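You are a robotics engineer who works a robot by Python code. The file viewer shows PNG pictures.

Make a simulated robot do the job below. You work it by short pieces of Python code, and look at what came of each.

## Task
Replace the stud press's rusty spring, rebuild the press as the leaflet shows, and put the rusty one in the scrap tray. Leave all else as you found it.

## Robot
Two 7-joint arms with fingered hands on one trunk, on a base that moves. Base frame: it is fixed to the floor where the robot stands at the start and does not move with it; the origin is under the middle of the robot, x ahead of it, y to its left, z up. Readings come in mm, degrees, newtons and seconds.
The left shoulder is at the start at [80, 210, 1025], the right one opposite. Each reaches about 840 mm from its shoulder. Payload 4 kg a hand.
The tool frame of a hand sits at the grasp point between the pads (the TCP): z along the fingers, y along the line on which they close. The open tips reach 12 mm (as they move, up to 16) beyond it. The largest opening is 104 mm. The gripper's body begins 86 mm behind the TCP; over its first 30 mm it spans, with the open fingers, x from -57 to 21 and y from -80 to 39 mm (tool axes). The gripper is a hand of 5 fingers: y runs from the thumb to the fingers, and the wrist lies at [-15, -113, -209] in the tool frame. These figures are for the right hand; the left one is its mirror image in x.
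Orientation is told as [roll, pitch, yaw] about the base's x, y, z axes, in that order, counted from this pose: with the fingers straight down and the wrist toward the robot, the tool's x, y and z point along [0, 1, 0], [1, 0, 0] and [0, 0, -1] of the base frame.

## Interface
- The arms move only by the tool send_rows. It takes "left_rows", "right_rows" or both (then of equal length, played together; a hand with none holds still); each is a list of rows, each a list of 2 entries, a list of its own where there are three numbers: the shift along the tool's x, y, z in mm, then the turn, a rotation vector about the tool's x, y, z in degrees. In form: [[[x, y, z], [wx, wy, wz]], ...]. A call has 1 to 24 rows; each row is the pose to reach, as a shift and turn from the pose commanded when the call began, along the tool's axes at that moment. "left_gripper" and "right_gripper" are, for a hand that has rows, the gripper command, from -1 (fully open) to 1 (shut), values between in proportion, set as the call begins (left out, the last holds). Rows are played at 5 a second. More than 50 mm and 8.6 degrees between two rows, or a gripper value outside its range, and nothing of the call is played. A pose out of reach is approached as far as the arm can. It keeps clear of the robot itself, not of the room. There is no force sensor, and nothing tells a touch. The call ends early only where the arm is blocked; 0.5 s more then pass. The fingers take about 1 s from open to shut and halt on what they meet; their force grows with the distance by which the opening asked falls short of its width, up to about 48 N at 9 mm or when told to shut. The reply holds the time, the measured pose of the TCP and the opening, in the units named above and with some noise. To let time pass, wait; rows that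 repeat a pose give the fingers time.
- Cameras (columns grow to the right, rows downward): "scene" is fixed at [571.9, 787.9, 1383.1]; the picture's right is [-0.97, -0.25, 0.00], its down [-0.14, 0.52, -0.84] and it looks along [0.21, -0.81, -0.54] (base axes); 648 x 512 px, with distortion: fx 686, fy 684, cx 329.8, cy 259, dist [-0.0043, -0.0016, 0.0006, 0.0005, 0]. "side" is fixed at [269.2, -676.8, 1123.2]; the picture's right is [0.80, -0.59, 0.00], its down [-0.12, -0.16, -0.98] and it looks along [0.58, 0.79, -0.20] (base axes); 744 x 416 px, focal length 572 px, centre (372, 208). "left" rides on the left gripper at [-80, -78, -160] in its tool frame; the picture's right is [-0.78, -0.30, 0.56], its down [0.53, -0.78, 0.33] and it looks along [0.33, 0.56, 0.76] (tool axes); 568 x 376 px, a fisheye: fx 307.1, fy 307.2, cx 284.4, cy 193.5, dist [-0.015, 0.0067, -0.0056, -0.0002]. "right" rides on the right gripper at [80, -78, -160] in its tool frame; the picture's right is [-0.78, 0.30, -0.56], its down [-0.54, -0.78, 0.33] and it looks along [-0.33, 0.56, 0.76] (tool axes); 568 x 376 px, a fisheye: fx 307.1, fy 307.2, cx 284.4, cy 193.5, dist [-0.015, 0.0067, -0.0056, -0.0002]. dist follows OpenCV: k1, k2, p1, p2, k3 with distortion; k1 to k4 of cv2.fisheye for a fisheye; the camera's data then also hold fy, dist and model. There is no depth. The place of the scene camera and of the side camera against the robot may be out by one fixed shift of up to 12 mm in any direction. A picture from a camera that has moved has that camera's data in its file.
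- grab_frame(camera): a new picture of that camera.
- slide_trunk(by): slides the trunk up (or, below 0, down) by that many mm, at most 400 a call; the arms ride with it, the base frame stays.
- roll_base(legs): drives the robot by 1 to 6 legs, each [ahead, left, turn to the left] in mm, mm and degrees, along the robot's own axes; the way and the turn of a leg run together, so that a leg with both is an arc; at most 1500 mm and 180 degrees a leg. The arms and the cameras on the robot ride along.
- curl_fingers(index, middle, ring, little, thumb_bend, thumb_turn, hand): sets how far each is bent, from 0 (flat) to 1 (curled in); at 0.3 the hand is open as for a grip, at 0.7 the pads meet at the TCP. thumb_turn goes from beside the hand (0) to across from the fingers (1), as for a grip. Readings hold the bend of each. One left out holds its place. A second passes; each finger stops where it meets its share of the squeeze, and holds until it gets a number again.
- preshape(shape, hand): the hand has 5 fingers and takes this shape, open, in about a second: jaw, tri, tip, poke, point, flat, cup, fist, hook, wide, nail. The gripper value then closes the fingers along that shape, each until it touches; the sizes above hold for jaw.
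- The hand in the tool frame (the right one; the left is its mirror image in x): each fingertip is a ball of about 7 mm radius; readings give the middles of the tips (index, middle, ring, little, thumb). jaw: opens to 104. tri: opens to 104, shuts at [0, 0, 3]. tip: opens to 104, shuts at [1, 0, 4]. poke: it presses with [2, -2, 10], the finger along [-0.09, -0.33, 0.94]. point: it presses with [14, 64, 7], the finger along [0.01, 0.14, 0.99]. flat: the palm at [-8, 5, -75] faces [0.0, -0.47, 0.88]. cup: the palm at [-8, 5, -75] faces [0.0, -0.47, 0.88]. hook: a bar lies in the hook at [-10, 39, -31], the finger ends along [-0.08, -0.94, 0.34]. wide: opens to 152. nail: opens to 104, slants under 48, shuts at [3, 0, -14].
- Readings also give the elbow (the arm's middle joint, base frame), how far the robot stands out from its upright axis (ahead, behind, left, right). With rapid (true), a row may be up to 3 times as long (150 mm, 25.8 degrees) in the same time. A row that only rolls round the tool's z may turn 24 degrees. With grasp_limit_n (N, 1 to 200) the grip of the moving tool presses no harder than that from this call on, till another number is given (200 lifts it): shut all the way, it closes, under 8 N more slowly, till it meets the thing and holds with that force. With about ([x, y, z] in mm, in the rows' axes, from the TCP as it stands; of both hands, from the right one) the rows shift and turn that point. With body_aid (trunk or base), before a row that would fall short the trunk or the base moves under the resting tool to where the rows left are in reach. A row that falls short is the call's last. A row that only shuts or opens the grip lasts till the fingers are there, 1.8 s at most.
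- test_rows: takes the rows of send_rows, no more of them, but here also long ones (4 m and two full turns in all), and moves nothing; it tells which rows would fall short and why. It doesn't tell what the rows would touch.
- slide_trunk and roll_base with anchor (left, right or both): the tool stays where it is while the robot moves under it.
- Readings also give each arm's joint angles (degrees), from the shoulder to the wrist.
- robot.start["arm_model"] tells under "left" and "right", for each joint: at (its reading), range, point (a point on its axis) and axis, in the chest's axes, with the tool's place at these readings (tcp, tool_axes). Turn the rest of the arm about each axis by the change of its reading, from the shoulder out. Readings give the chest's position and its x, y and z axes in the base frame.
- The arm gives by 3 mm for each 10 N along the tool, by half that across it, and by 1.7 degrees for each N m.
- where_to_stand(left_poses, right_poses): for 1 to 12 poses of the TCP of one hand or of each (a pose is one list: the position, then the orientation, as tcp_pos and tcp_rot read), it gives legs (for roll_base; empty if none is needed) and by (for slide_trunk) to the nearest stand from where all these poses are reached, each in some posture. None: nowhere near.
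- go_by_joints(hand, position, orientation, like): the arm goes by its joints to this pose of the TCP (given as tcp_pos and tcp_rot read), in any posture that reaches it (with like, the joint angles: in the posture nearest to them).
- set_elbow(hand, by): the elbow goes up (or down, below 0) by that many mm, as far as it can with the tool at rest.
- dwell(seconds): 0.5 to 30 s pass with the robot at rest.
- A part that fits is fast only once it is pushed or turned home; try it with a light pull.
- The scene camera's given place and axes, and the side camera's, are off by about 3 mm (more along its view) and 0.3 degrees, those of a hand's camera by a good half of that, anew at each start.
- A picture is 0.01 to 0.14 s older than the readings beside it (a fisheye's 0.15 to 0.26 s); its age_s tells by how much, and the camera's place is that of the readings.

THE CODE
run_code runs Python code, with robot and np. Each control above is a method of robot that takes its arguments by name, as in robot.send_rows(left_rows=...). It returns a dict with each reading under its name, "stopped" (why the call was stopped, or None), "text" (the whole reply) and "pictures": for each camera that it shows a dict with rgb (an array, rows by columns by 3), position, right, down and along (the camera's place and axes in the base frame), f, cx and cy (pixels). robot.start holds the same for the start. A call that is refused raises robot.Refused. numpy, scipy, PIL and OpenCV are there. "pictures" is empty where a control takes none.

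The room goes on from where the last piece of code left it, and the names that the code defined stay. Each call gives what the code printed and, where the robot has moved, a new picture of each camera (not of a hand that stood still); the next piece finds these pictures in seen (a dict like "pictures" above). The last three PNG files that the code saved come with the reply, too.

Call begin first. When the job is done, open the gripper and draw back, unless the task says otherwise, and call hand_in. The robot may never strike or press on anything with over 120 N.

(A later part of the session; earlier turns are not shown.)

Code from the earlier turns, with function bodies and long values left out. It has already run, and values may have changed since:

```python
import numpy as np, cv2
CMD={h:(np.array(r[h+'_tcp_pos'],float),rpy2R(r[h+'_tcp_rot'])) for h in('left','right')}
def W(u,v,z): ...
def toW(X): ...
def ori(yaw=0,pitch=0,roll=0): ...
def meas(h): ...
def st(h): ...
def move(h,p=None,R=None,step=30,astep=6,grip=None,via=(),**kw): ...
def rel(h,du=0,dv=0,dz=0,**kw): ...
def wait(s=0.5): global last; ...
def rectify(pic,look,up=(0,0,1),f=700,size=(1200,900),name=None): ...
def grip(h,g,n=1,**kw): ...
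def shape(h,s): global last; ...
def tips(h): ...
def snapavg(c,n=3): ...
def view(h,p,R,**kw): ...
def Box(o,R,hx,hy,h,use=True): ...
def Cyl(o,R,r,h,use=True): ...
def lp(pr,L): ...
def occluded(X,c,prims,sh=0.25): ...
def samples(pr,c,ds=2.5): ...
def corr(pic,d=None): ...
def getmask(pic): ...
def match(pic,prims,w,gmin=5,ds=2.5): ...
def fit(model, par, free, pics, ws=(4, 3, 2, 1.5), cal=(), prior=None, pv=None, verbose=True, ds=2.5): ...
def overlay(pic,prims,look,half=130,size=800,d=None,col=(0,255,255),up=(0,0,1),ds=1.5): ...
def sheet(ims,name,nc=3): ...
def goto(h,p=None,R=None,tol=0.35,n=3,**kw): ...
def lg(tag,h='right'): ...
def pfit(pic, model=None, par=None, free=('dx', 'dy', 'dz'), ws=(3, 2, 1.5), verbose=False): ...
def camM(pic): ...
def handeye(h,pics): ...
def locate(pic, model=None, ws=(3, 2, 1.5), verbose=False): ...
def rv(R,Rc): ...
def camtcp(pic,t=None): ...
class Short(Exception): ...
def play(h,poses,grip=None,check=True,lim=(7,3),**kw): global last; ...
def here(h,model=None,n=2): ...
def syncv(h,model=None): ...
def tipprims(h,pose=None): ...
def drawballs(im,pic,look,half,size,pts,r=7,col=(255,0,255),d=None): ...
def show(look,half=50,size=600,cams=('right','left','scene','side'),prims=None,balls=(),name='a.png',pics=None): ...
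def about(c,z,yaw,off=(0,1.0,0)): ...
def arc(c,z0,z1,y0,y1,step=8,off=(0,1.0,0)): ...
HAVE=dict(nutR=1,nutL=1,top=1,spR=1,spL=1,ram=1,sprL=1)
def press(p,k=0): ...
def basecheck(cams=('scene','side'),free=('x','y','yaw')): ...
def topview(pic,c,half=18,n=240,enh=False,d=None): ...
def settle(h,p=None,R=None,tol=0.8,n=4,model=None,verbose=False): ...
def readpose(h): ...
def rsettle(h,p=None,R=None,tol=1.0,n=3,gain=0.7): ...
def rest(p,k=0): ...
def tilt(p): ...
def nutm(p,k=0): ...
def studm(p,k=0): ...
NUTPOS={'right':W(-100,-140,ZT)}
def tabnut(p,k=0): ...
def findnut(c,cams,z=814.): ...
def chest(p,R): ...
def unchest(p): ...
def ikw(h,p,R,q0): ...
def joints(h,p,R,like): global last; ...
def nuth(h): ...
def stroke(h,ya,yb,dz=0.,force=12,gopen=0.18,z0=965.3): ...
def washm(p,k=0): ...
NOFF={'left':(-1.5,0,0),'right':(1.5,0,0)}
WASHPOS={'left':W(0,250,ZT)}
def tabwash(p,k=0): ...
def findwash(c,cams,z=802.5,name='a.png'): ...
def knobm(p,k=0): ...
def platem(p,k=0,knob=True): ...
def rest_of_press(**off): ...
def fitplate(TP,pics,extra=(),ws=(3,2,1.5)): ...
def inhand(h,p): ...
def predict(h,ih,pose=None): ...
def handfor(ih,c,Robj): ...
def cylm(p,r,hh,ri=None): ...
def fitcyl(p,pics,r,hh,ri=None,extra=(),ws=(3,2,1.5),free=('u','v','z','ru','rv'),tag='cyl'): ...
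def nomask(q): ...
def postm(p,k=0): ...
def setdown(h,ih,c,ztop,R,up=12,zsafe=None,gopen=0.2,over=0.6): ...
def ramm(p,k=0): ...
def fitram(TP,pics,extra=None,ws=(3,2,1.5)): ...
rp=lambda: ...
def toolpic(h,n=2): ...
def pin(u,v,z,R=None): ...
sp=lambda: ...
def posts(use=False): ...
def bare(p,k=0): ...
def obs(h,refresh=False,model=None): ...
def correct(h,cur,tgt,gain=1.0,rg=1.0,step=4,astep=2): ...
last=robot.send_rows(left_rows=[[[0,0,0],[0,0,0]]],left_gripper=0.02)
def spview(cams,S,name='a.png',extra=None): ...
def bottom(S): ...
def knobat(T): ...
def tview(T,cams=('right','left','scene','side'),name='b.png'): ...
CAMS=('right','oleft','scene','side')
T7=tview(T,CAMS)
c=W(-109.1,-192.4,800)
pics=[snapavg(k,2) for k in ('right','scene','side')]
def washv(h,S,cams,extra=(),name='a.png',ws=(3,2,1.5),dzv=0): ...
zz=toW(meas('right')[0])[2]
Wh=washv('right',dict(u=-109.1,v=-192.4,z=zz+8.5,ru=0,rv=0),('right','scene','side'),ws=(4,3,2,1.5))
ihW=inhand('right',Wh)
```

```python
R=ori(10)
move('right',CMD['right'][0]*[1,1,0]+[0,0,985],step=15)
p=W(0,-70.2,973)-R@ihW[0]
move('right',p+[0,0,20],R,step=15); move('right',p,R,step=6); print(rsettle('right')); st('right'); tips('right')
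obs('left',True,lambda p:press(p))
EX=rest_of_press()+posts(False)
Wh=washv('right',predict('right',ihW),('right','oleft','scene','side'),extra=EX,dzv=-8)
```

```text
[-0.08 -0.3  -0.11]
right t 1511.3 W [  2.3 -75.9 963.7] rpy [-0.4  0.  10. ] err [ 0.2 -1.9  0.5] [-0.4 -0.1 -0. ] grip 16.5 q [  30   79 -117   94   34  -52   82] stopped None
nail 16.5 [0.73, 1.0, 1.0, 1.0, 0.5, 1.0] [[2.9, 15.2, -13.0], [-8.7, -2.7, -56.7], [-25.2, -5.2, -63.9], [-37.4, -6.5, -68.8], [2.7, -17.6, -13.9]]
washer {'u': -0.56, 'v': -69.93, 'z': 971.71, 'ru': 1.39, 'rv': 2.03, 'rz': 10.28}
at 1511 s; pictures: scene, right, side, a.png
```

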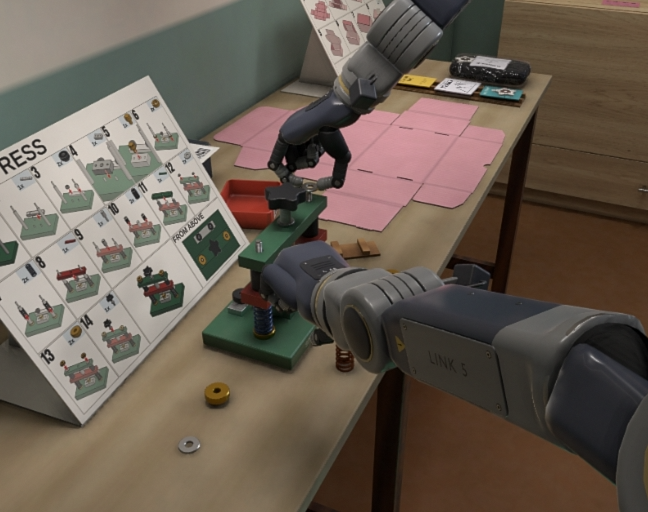

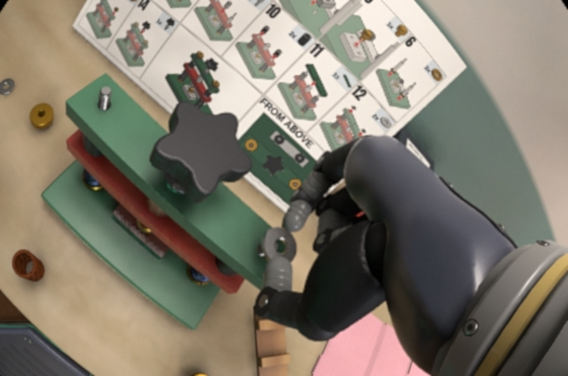

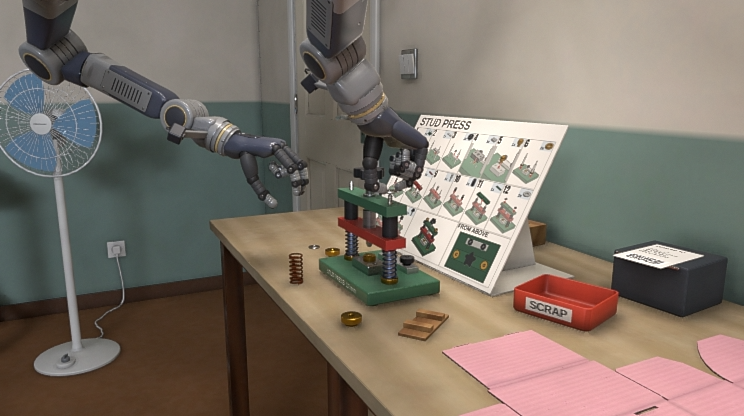

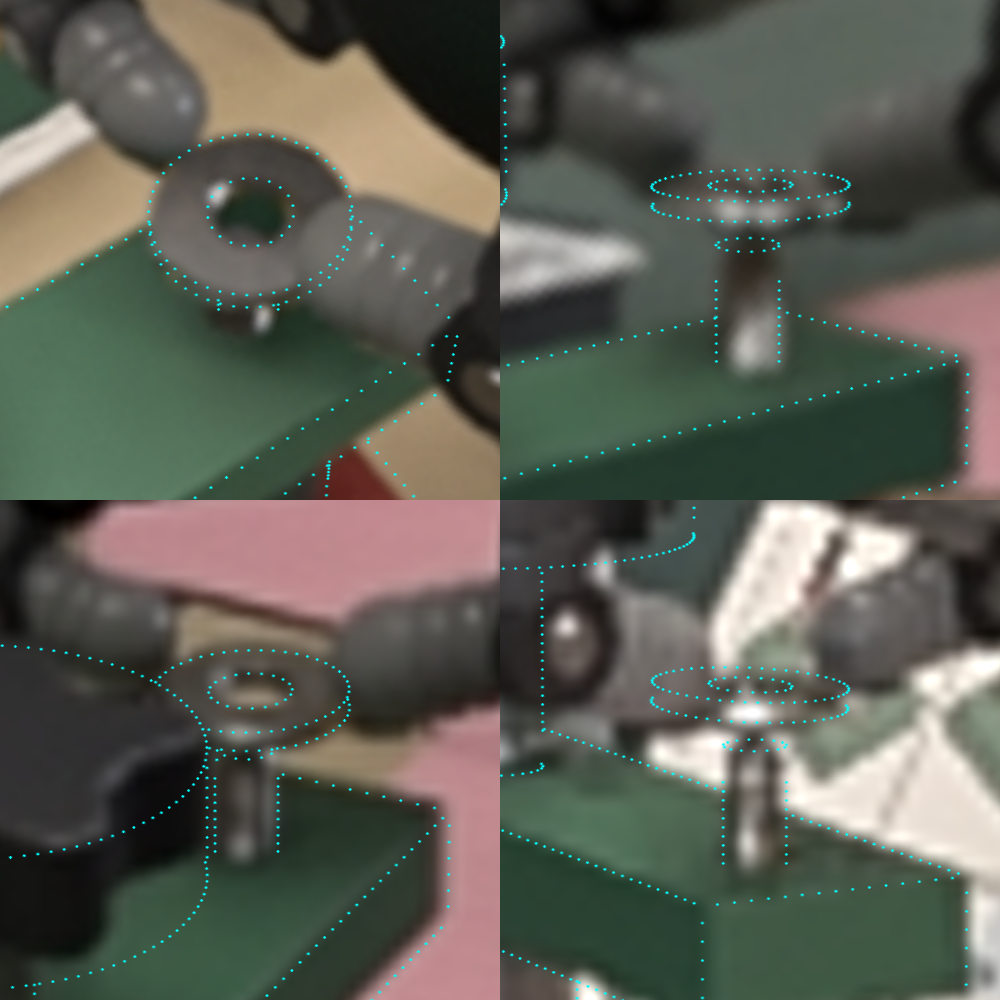

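```python
rel('right',du=0.5,dv=-0.3,dz=-3,step=1.5); rel('right',dz=-7,step=1.5); wait(); st('right'); tips('right')
S=dict(Wh); S.update(u=0,v=-70.2,z=Wh['z']-10)
Wh2=washv('right',S,('right','oleft','scene','side'),extra=EX,dzv=0)
```

```text
right t 1513.8 W [  4.2 -74.7 953.9] rpy [-0.5  0.  10. ] err [ 1.6 -0.3  0.7] [-0.5 -0.1 -0. ] grip 16.5 q [  30   78 -118   92   33  -51   83] stopped None
nail 16.5 [0.73, 1.0, 1.0, 1.0, 0.5, 1.0] [[2.9, 15.2, -13.0], [-8.7, -2.7, -56.7], [-25.2, -5.2, -63.9], [-37.4, -6.5, -68.8], [3.0, -18.0, -13.7]]
washer {'u': 0.29, 'v': -70.25, 'z': 961.93, 'ru': 8.09, 'rv': 3.52, 'rz': 10.28}
at 1514 s; pictures: scene, right, side, a.png
```

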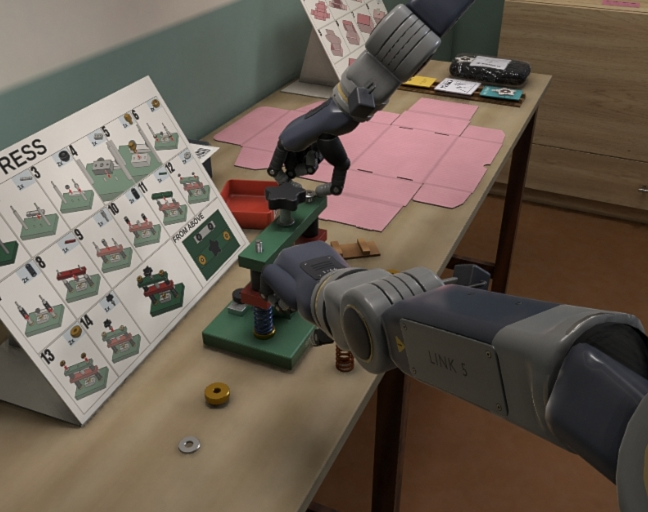

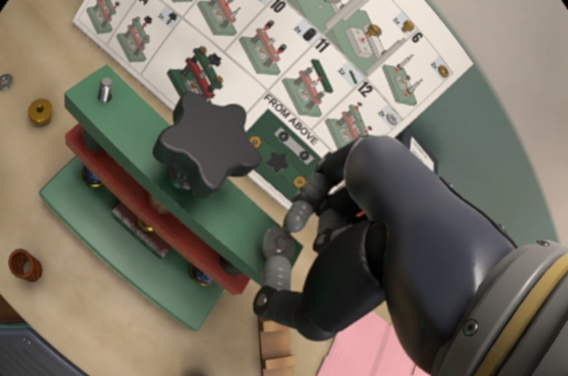

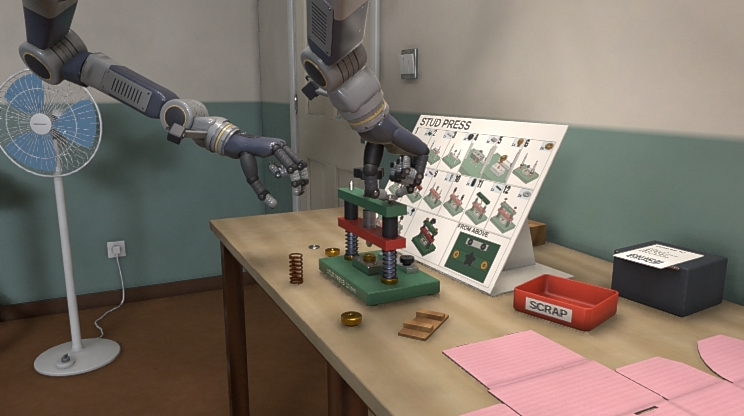

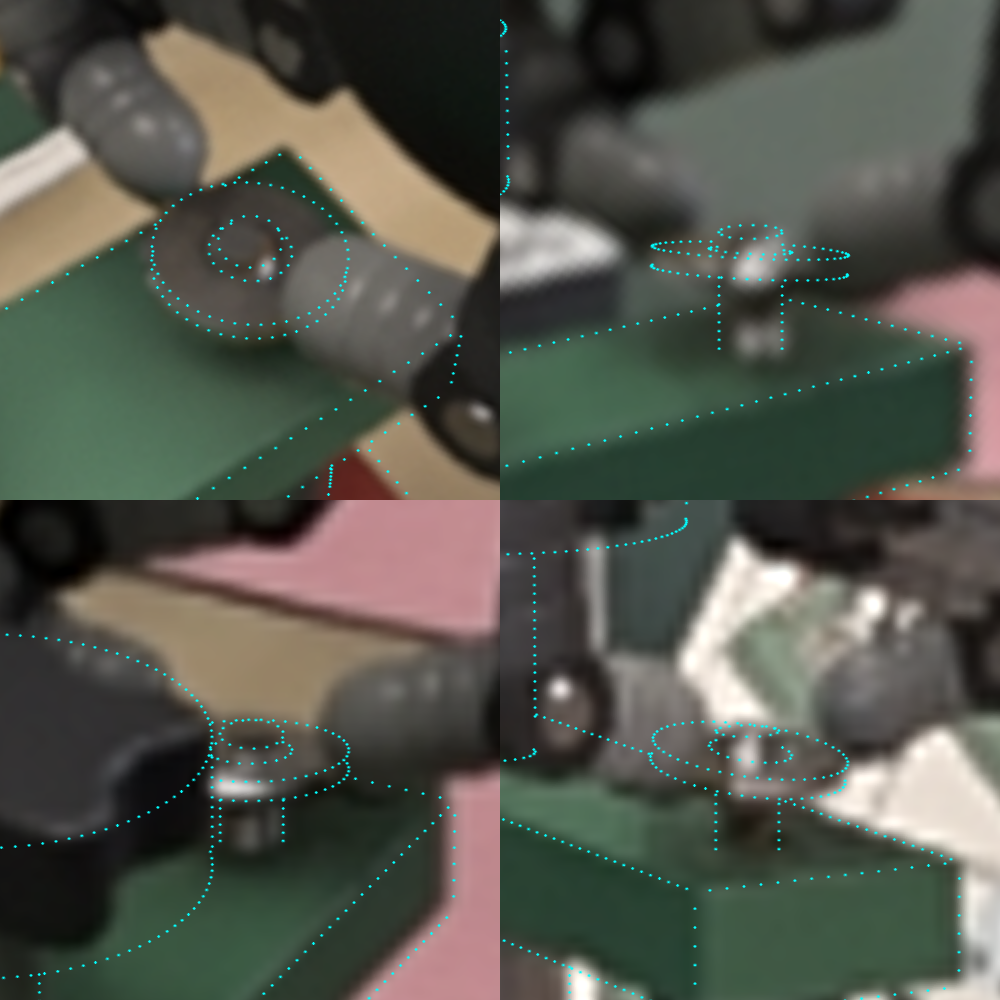

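```python
rel('right',du=-0.7,dv=-0.2,dz=-8.0,step=1.5); wait(); st('right'); tips('right')
grip('right',0.36,grasp_limit_n=5); wait(); tips('right')
rel('right',dz=25,step=5); wait()
Wh3=washv('right',dict(u=0,v=-70.2,z=952.6,ru=0,rv=0),('right','oleft','scene','side'),extra=EX,dzv=0)
```

```text
right t 1515.6 W [  1.4 -74.8 944.3] rpy [-0.5  0.  10. ] err [-0.5 -0.3 -0.9] [-0.5 -0.1 -0. ] grip 17.6 q [  30   76 -118   91   32  -51   83] stopped None
nail 17.6 [0.73, 0.99, 1.0, 1.0, 0.5, 1.0] [[2.9, 15.2, -13.0], [-9.4, -1.8, -55.1], [-25.4, -4.9, -62.8], [-36.3, -7.3, -68.0], [2.0, -17.8, -15.3]]
nail 32.6 [0.69, 0.93, 0.95, 0.96, 0.5, 1.0] [[1.8, 23.5, -14.4], [-9.2, -3.9, -47.2], [-25.7, -7.0, -56.0], [-36.9, -9.3, -61.9], [1.6, -24.2, -14.8]]
washer {'u': 1.31, 'v': -70.8, 'z': 952.83, 'ru': -1.12, 'rv': 0.25}
at 1519 s; pictures: scene, right, side, a.png
```

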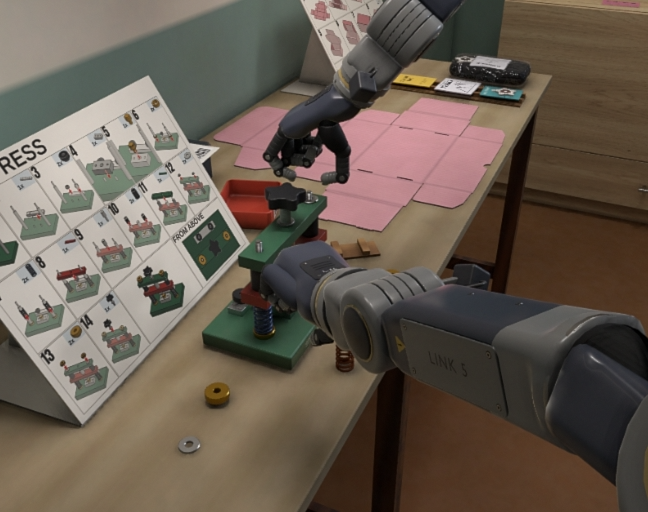

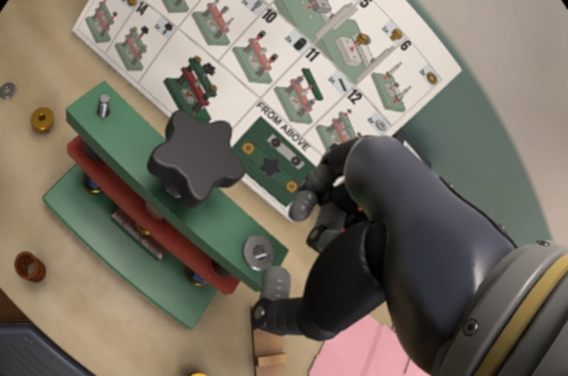

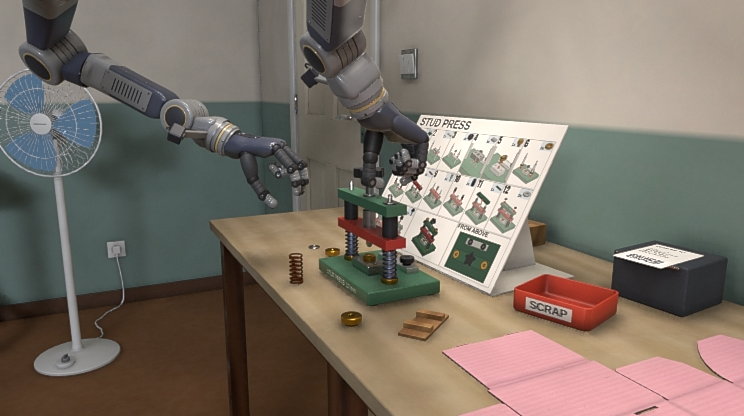

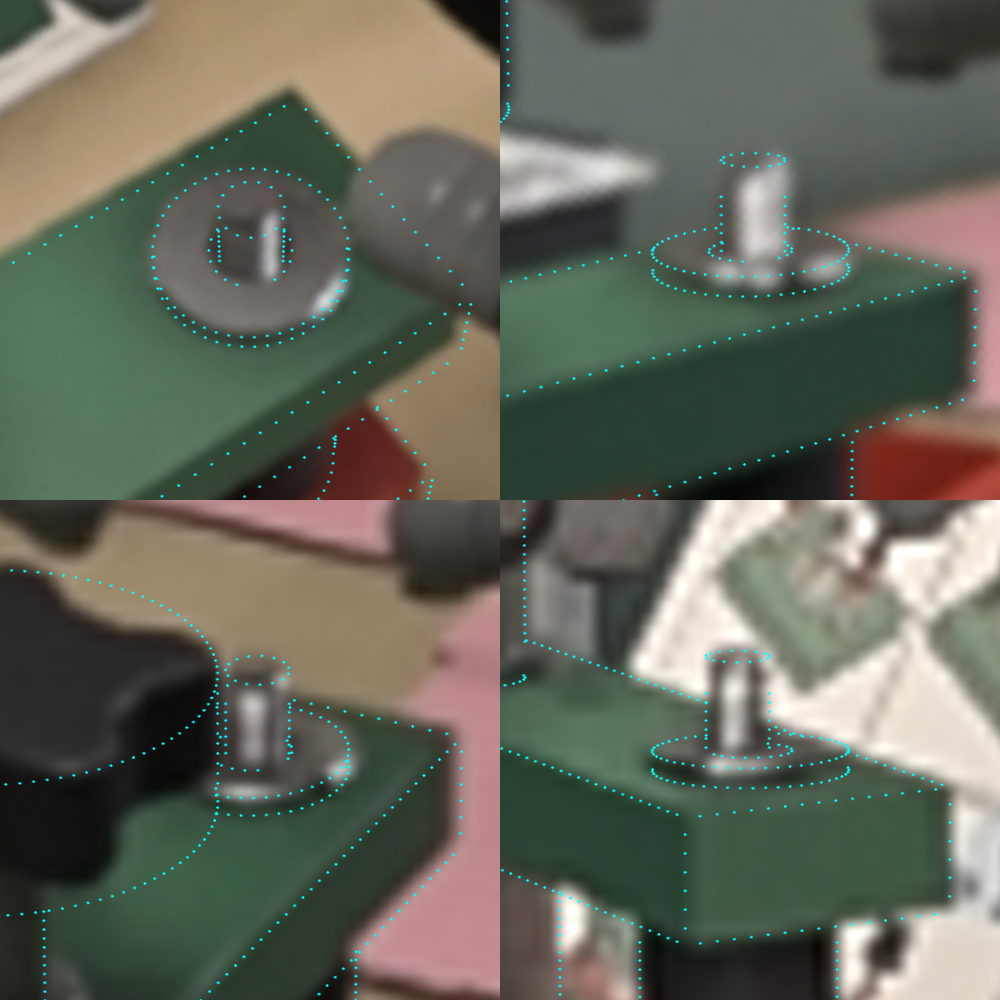

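```python
move('right',W(-40,-130,1020),ori(15),step=15,via=[(CMD['right'][0]+[0,0,40],ori(10))])
shape('right','tri'); grip('right',0.2,grasp_limit_n=8)
move('left',W(-80,300,1000),ori(-10),step=20,via=[(W(-100,200,980),ori(-25,-12))]); st('left')
move('right',W(-95,-140,940),ori(40,-27),step=15,via=[(W(-95,-150,1000),ori(25,-12))]); st('right')
print(last['left_elbow'] if 'left_elbow' in last else [k for k in last if 'elbow' in k])
```

```text
left t 1526.5 W [ -80.2  302.7 1000.3] rpy [-0.2  0.  -9.8] err [-0.2  2.7  0.3] [-0.2  0.   0.2] grip 40.1 q [  91   58 -102  111   46  -55   16] stopped None
right t 1528.8 W [ -94.  -137.7  939.3] rpy [ -0.6 -27.2  40.8] err [ 1.   2.3 -0.7] [-0.3 -0.5  0.5] grip 42.1 q [  88   56 -133  102  -24    0   66] stopped None
[432.4, 607.1, 1192.5]
at 1529 s; pictures: scene, right, left, side
```

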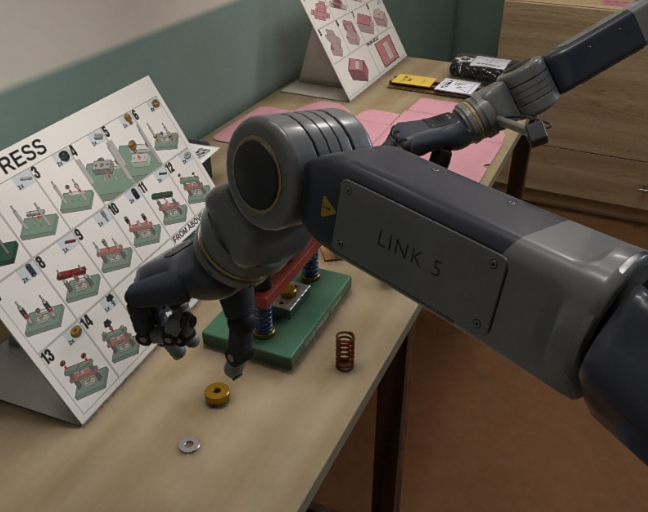

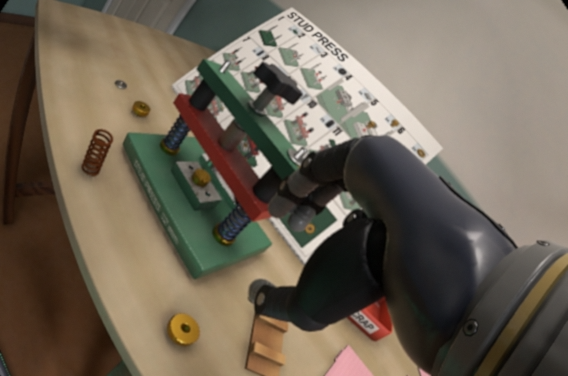

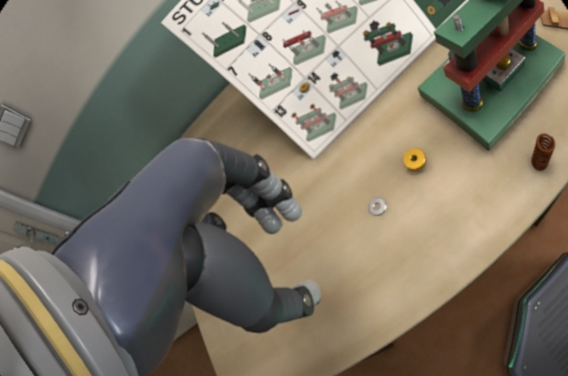

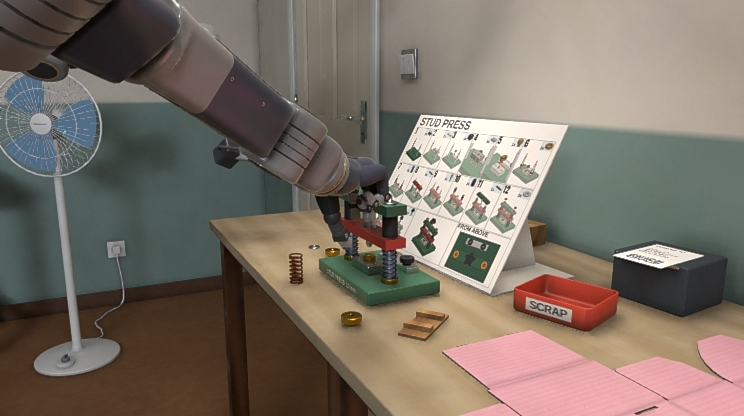

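```python
c=WASHPOS['left']
shape('left','nail'); grip('left',0.36,grasp_limit_n=5)
move('left',*about(c,940,-10,NOFF['left']),step=20)
move('left',*about(c,850,-10,NOFF['left']),step=20); print(rsettle('left')); st('left'); tips('left')
WL=findwash(c,('left','scene','side'))
```

```text
[-0.25 -0.02  0.33]
left t 1536.5 W [ -2.2 251.6 851.1] rpy [ 0.  -0.1 -9.9] err [ 0.1 -0.2  1.1] [-0.  -0.1  0.1] grip 34.6 q [  68   43 -102   78   31  -38   20] stopped None
nail 34.6 [0.69, 0.93, 0.95, 0.96, 0.49, 1.0] [[-1.6, 24.2, -14.0], [8.6, -4.3, -46.4], [24.1, -6.6, -55.1], [36.3, -8.7, -62.0], [-1.9, -24.5, -15.3]]
rms [(96, 0.55), (95, 0.31), (93, 0.24)]
{'u': -2.2, 'v': 250.38, 'z': 802.1}
at 1536 s; pictures: scene, left, side, a.png
```

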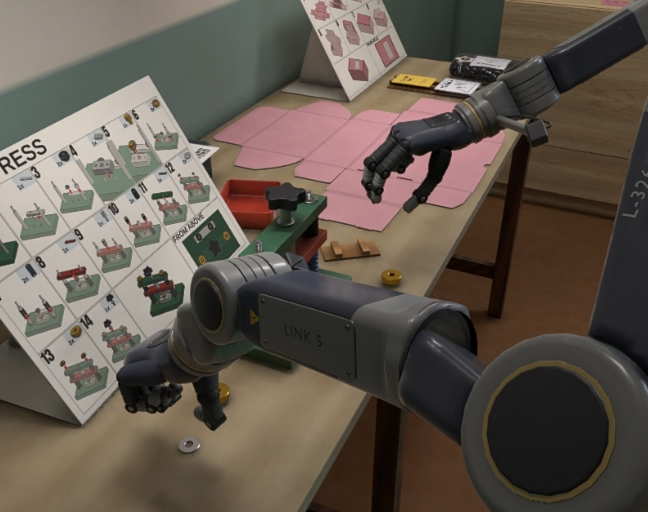

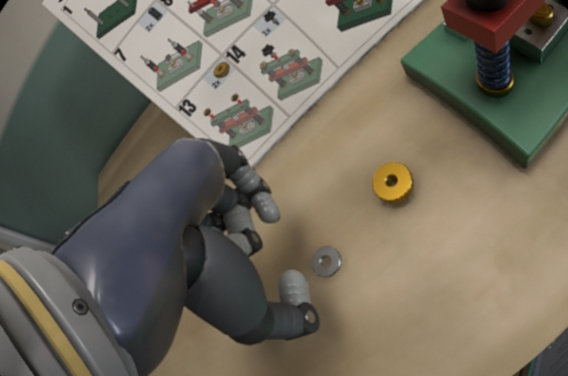

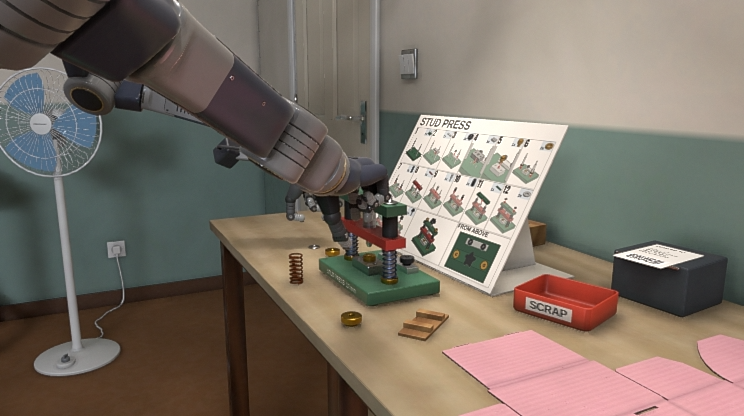

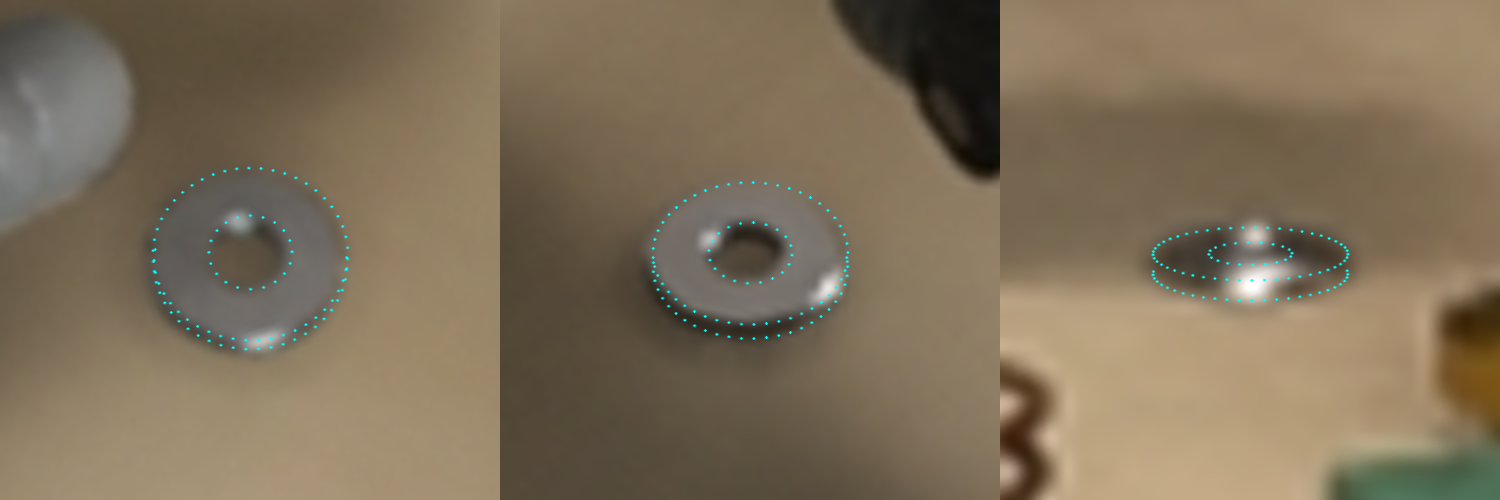

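```python
c=W(-2.2,250.4,800); WASHPOS['left']=c; off=(-2.2,0,0)
move('left',*about(c,812,-10,off),step=12); print(rsettle('left'))
move('left',*about(c,799,-10,off),step=4); print(rsettle('left',tol=0.8)); st('left')
move('left',*about(c,793.8,-10,off),step=1.5); wait(); st('left'); tips('left')
grip('left',1,grasp_limit_n=5); wait(); tips('left'); st('left')
rel('left',dz=32,step=8); wait(); tips('left'); st('left')
zz=toW(meas('left')[0])[2]
Wh=washv('left',dict(u=-2.2,v=250.4,z=zz+8.5,ru=0,rv=0),('left','scene','side'),ws=(4,3,2,1.5))
ihW=inhand('left',Wh); print(ihW[0])
```

```text
[ 0.4  -0.07  0.19]
[ 0.    0.71 -0.11]
left t 1540.9 W [ -2.1 252.7 799.2] rpy [ 0.  -0.2 -9.9] err [-0.2  0.1  0.2] [-0.  -0.2  0.1] grip 34.6 q [  64   39 -102   68   31  -30   18] stopped None
left t 1542.4 W [ -1.5 254.8 793.6] rpy [ 0.  -0.2 -9.9] err [ 0.3  2.2 -0.2] [-0.  -0.2  0.1] grip 34.6 q [  64   39 -101   67   31  -29   18] stopped None
nail 34.6 [0.69, 0.93, 0.95, 0.96, 0.49, 1.0] [[-1.6, 24.2, -14.0], [8.6, -4.3, -46.4], [24.1, -6.6, -55.1], [36.3, -8.7, -62.0], [-1.9, -24.5, -15.3]]
nail 16.9 [0.73, 0.99, 1.0, 1.0, 0.5, 1.0] [[-2.6, 15.5, -12.8], [9.3, -4.2, -56.4], [25.3, -7.5, -62.9], [35.5, -7.0, -68.2], [-3.3, -17.4, -15.8]]
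left t 1544.4 W [ -2.1 254.7 793.8] rpy [ 0.  -0.2 -9.9] err [-0.3  2.1  0. ] [-0.  -0.2  0.1] grip 16.9 q [  64   39 -102   67   31  -29   18] stopped None
nail 16.8 [0.72, 1.0, 1.0, 1.0, 0.5, 1.0] [[-2.6, 15.5, -12.8], [9.3, -2.7, -56.7], [25.6, -5.7, -64.5], [36.7, -5.6, -69.5], [-3.3, -17.4, -15.8]]
left t 1546.1 W [ -5.3 255.2 826.2] rpy [ -0.1   0.3 -10.4] err [-3.5  2.6  0.4] [-0.   0.3 -0.4] grip 16.8 q [  66   42 -103   74   33  -34   19] stopped None
washer {'u': -3.44, 'v': 249.65, 'z': 833.56, 'ru': -2.09, 'rv': 5.7}
[-4.38  1.24 -7.93]
at 1546 s; pictures: scene, left, side, a.png
```

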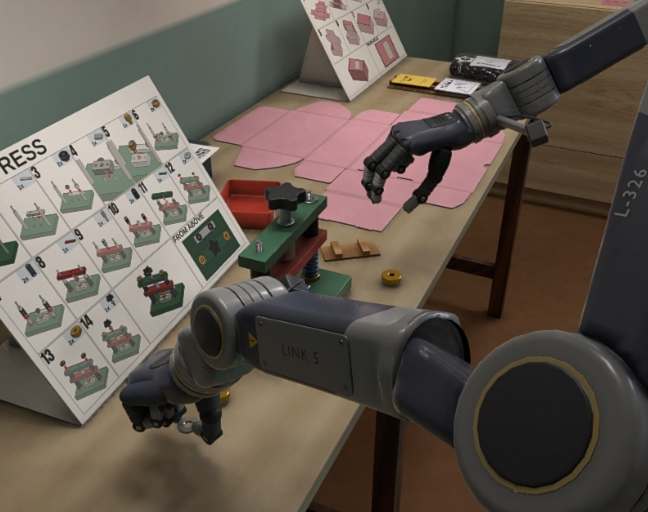

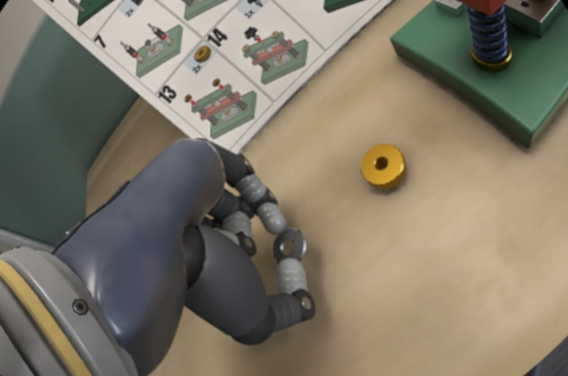

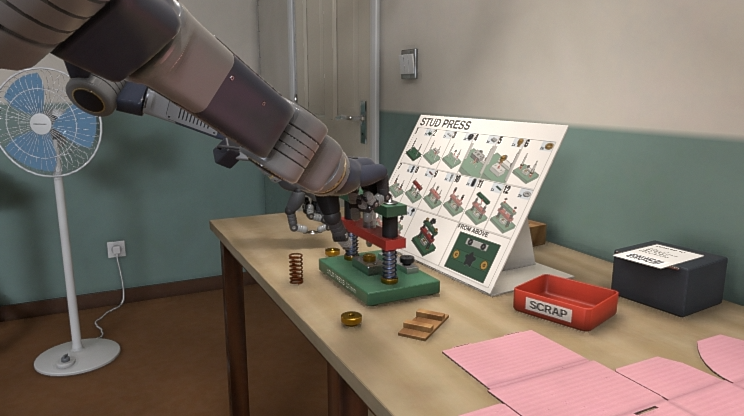

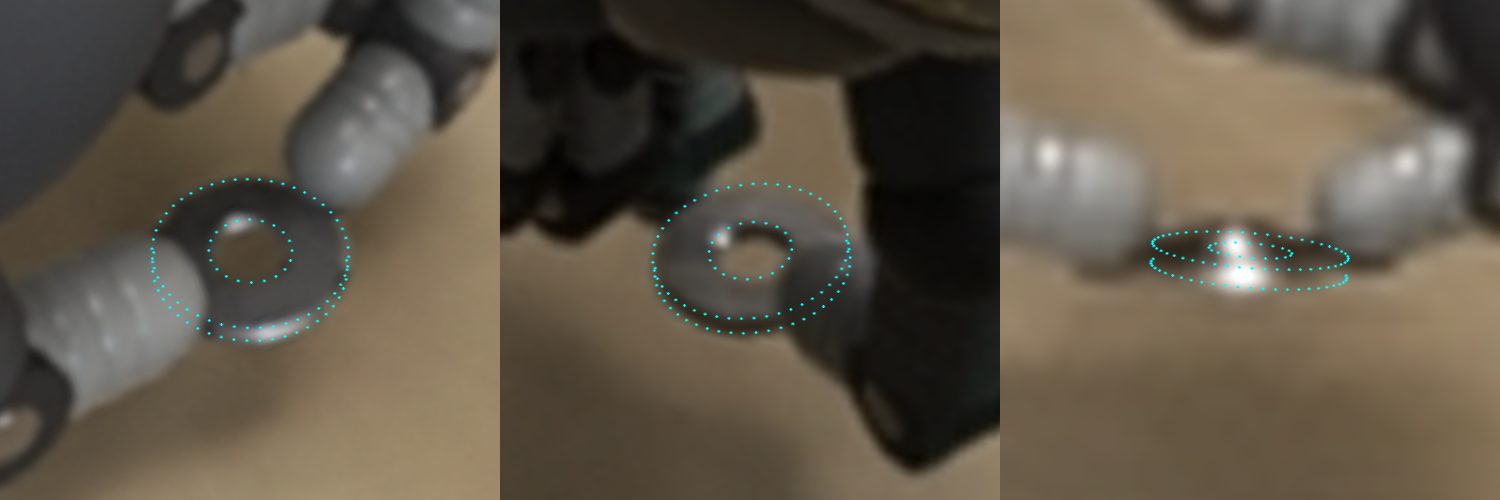

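```python
R=ori(-10)
move('left',CMD['left'][0]*[1,1,0]+[0,0,985],step=15)
p=W(0,70.2,974)-R@np.array([-4.0,-0.5,-8.5])
move('left',p+[0,0,20],R,step=15); move('left',p,R,step=6); print(rsettle('left')); st('left'); tips('left')
obs('right',True,lambda p:press(p))
ihW=(np.array([-4.0,-0.5,-8.5]),ihW[1])
Wh=washv('left',predict('left',ihW),('left','oright','scene'),extra=EX,dzv=-8,ws=(4,3,2,1.5))
```

```text
[-0.04  0.5  -0.62]
left t 1554.4 W [  2.   75.6 965.3] rpy [ 0.1 -0.1 -9.9] err [ 0.8  1.5 -0.2] [ 0.1 -0.1  0.1] grip 16.8 q [ 36  48 -89  93  21 -67  50] stopped None
nail 16.8 [0.72, 1.0, 1.0, 1.0, 0.5, 1.0] [[-2.6, 15.5, -12.8], [9.3, -2.7, -56.7], [25.0, -5.1, -63.9], [36.7, -5.6, -69.5], [-2.1, -18.4, -14.8]]
washer {'u': -1.67, 'v': 70.41, 'z': 973.73, 'ru': -5.4, 'rv': 1.3, 'rz': 0.5}
at 1554 s; pictures: scene, left, side, a.png
```

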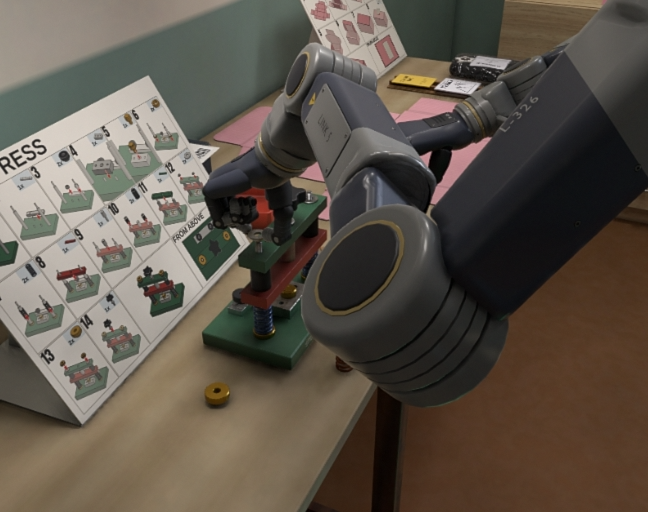

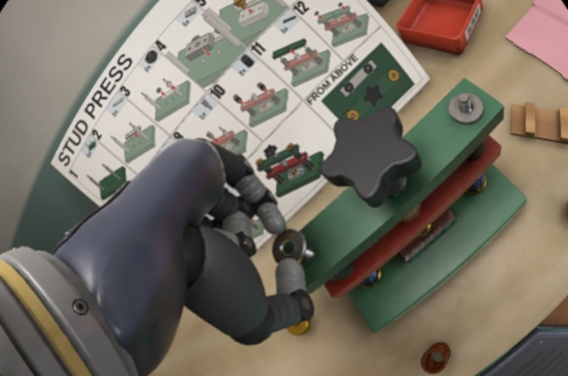

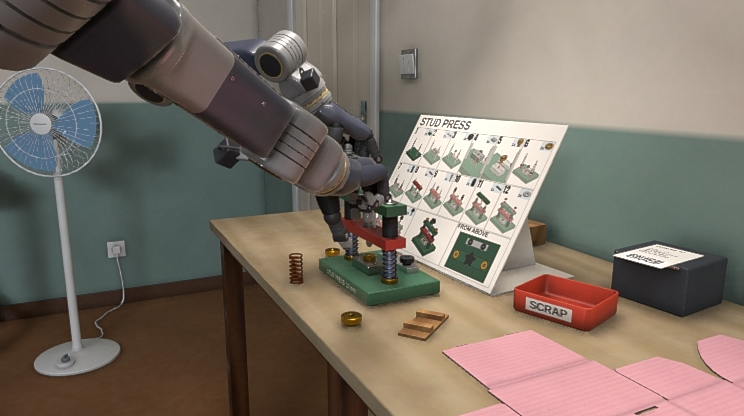

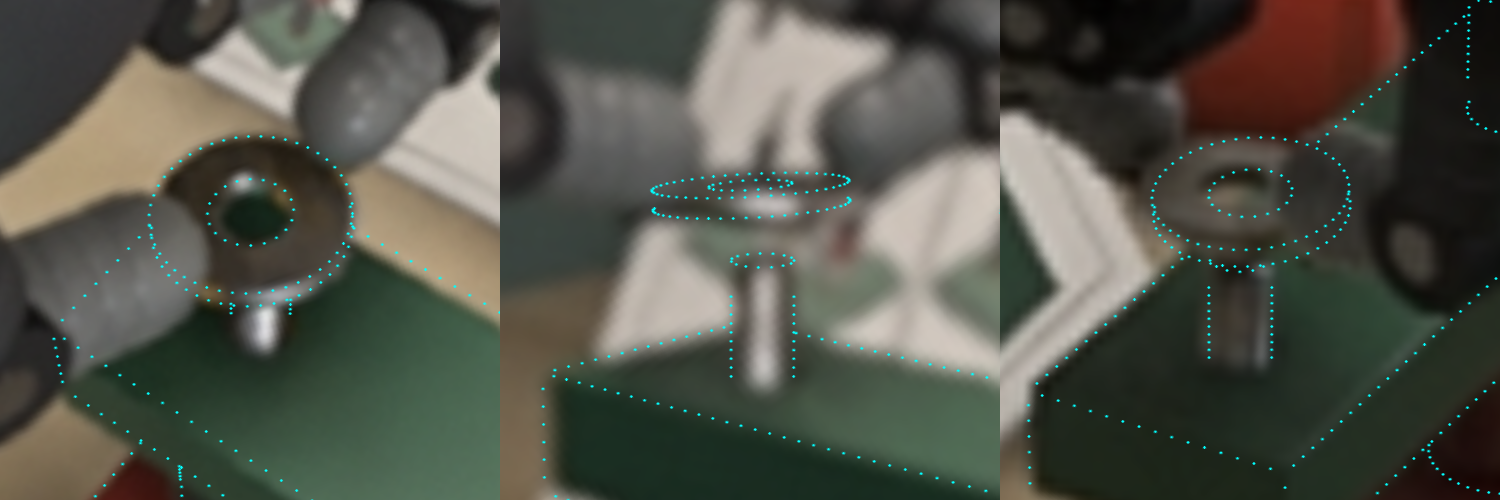

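```python
rel('left',du=1.3,dv=0,dz=-4.5,step=1.5); wait(); st('left')
S=dict(Wh); S.update(u=-0.3,z=Wh['z']-4.5)
Wh=washv('left',S,('left','oright','scene'),extra=EX,dzv=-4)
```

```text
left t 1555.9 W [  3.1  73.4 962.2] rpy [ 0.1 -0.1 -9.9] err [ 0.6 -0.6  1.2] [ 0.1 -0.1  0.1] grip 16.8 q [ 36  48 -89  92  20 -66  50] stopped None
washer {'u': 1.31, 'v': 70.71, 'z': 969.36, 'ru': -4.34, 'rv': -0.06, 'rz': 0.5}
at 1556 s; pictures: scene, left, side, a.png
```

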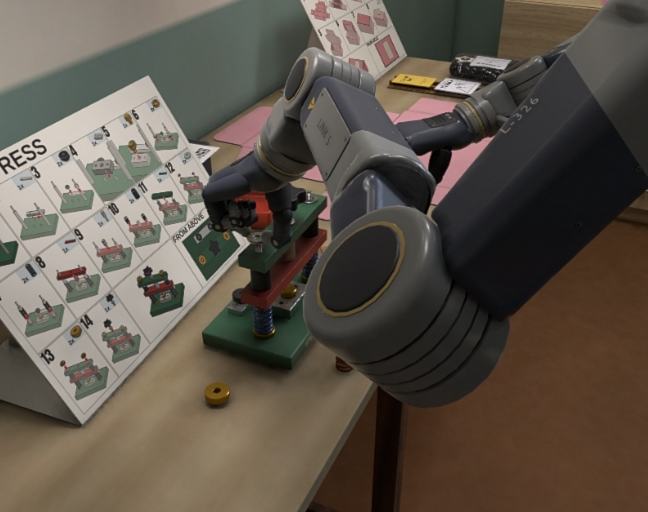

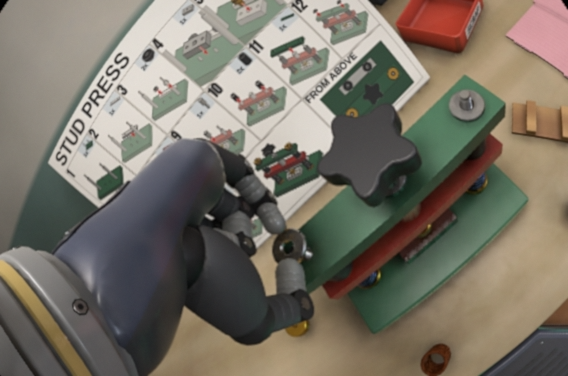

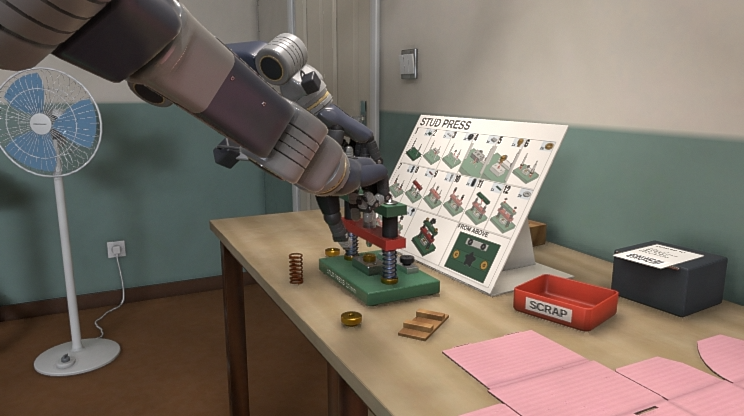

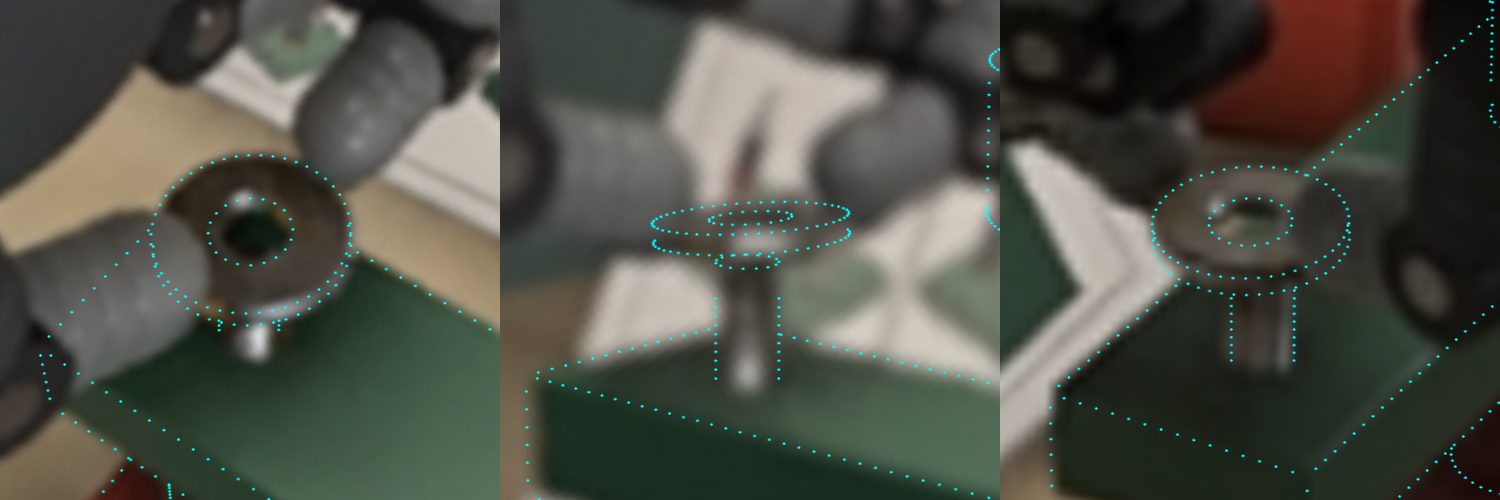

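```python
rel('left',du=-0.8,dv=-0.4,dz=-1,step=1.5); rel('left',dz=-6.5,step=1.3); wait(); st('left'); tips('left')
S=dict(Wh); S.update(u=0.3,v=70.2,z=Wh['z']-7.5)
Wh2=washv('left',S,('left','oright','scene'),extra=EX,dzv=0)
```

```text
left t 1558.3 W [  0.5  73.2 953.2] rpy [ 0.1 -0.1 -9.9] err [-1.2 -0.4 -0.3] [ 0.1 -0.1  0.1] grip 16.8 q [ 36  47 -90  92  19 -66  50] stopped None
nail 16.8 [0.72, 1.0, 1.0, 1.0, 0.5, 1.0] [[-2.6, 15.5, -12.8], [9.3, -2.7, -56.7], [25.0, -5.1, -63.9], [36.7, -5.6, -69.5], [-2.1, -18.4, -14.8]]
washer {'u': 0.27, 'v': 69.65, 'z': 961.61, 'ru': 0.85, 'rv': 3.63, 'rz': 0.5}
at 1558 s; pictures: scene, left, side, a.png
```

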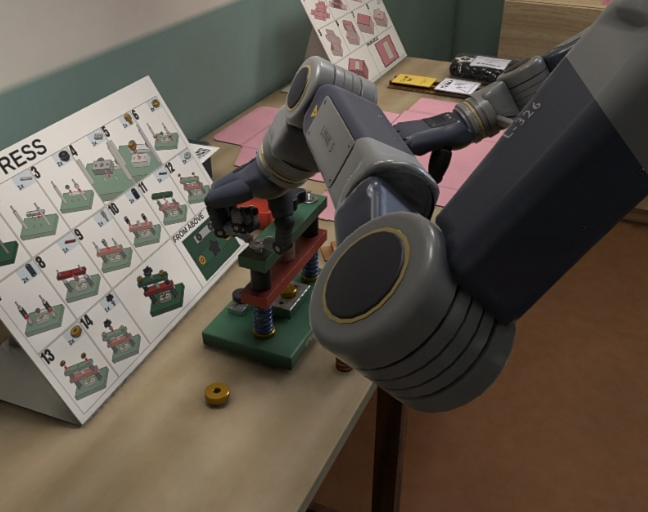

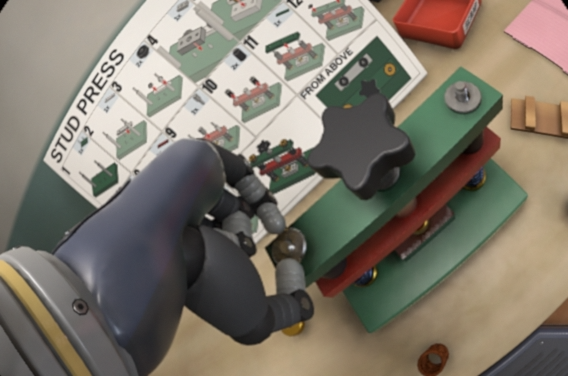

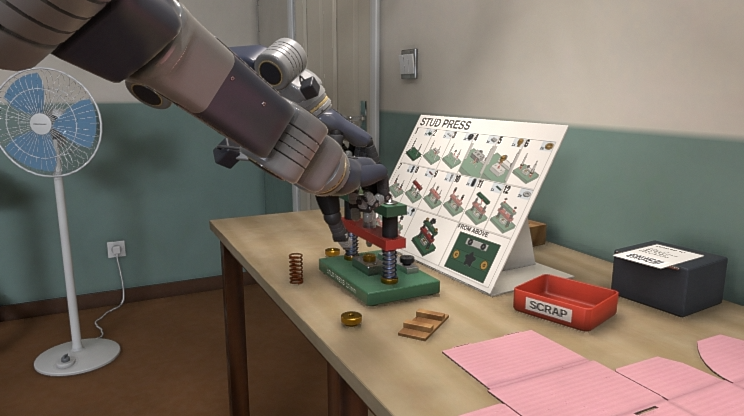

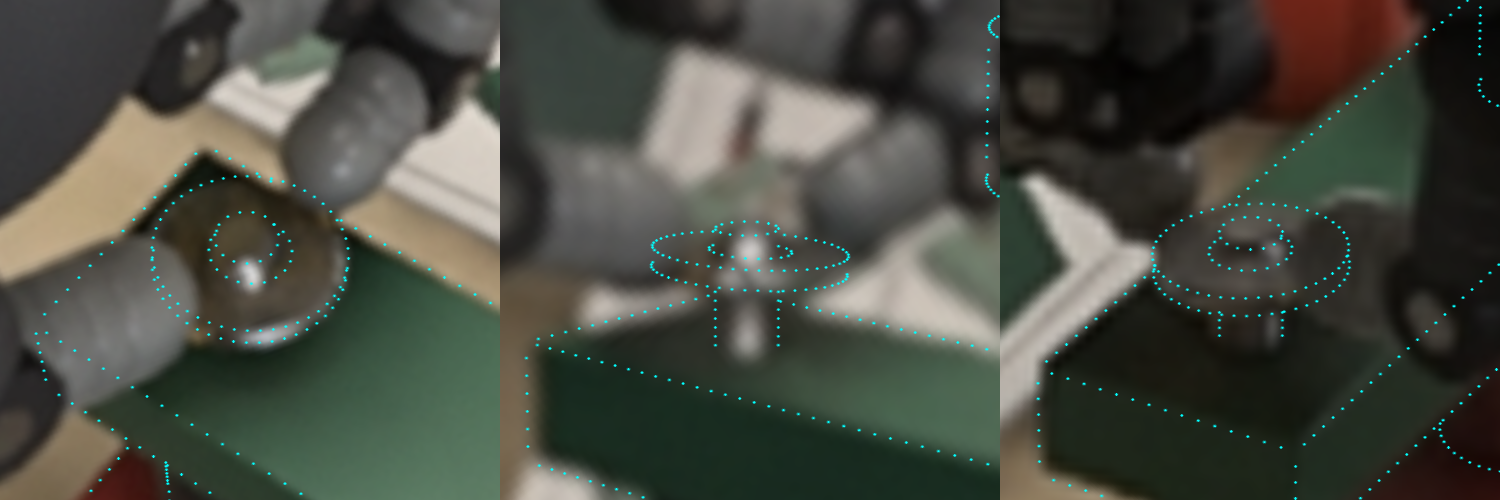

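```python
rel('left',dz=-8.3,step=1.5); wait(); st('left'); tips('left')
grip('left',0.36,grasp_limit_n=5); wait()
rel('left',dz=25,step=5); wait()
Wh3=washv('left',dict(u=0,v=70.2,z=952.6,ru=0,rv=0),('left','oright','scene'),extra=EX,dzv=0,name='b.png')
c=NUTPOS['left']
move('left',*about(c,1000,-10),step=15,via=[(CMD['left'][0]+[0,0,35],ori(-10))])
shape('left','tri'); grip('left',0.18,grasp_limit_n=8)
st('left'); tips('left')
```

```text
left t 1560.2 W [  1.6  75.1 945. ] rpy [ 0.1 -0.2 -9.9] err [-0.1  1.5 -0.2] [ 0.1 -0.2  0.1] grip 16.9 q [ 36  46 -90  90  18 -64  50] stopped None
nail 16.9 [0.73, 1.0, 1.0, 1.0, 0.5, 1.0] [[-2.6, 15.5, -12.8], [9.3, -2.7, -56.7], [25.0, -5.1, -63.9], [36.7, -5.6, -69.5], [-2.1, -18.4, -14.8]]
washer {'u': 0.62, 'v': 69.51, 'z': 952.87, 'ru': 1.79, 'rv': 0.65}
left t 1569.4 W [   6.5  176.9 1001.3] rpy [ 0.1  0.  -9.9] err [0.2 0.7 1.3] [ 0.1 -0.   0.1] grip 41.5 q [ 55  53 -89  99  33 -65  35] stopped None
tri 41.5 [0.54, 0.54, 0.95, 0.96, 0.54, 1.0] [[-9.1, 27.4, 4.0], [9.8, 28.4, 3.7], [24.9, -7.3, -54.6], [35.6, -7.5, -61.2], [0.2, -29.1, 3.4]]
at 1569 s; pictures: scene, left, side, b.png
```

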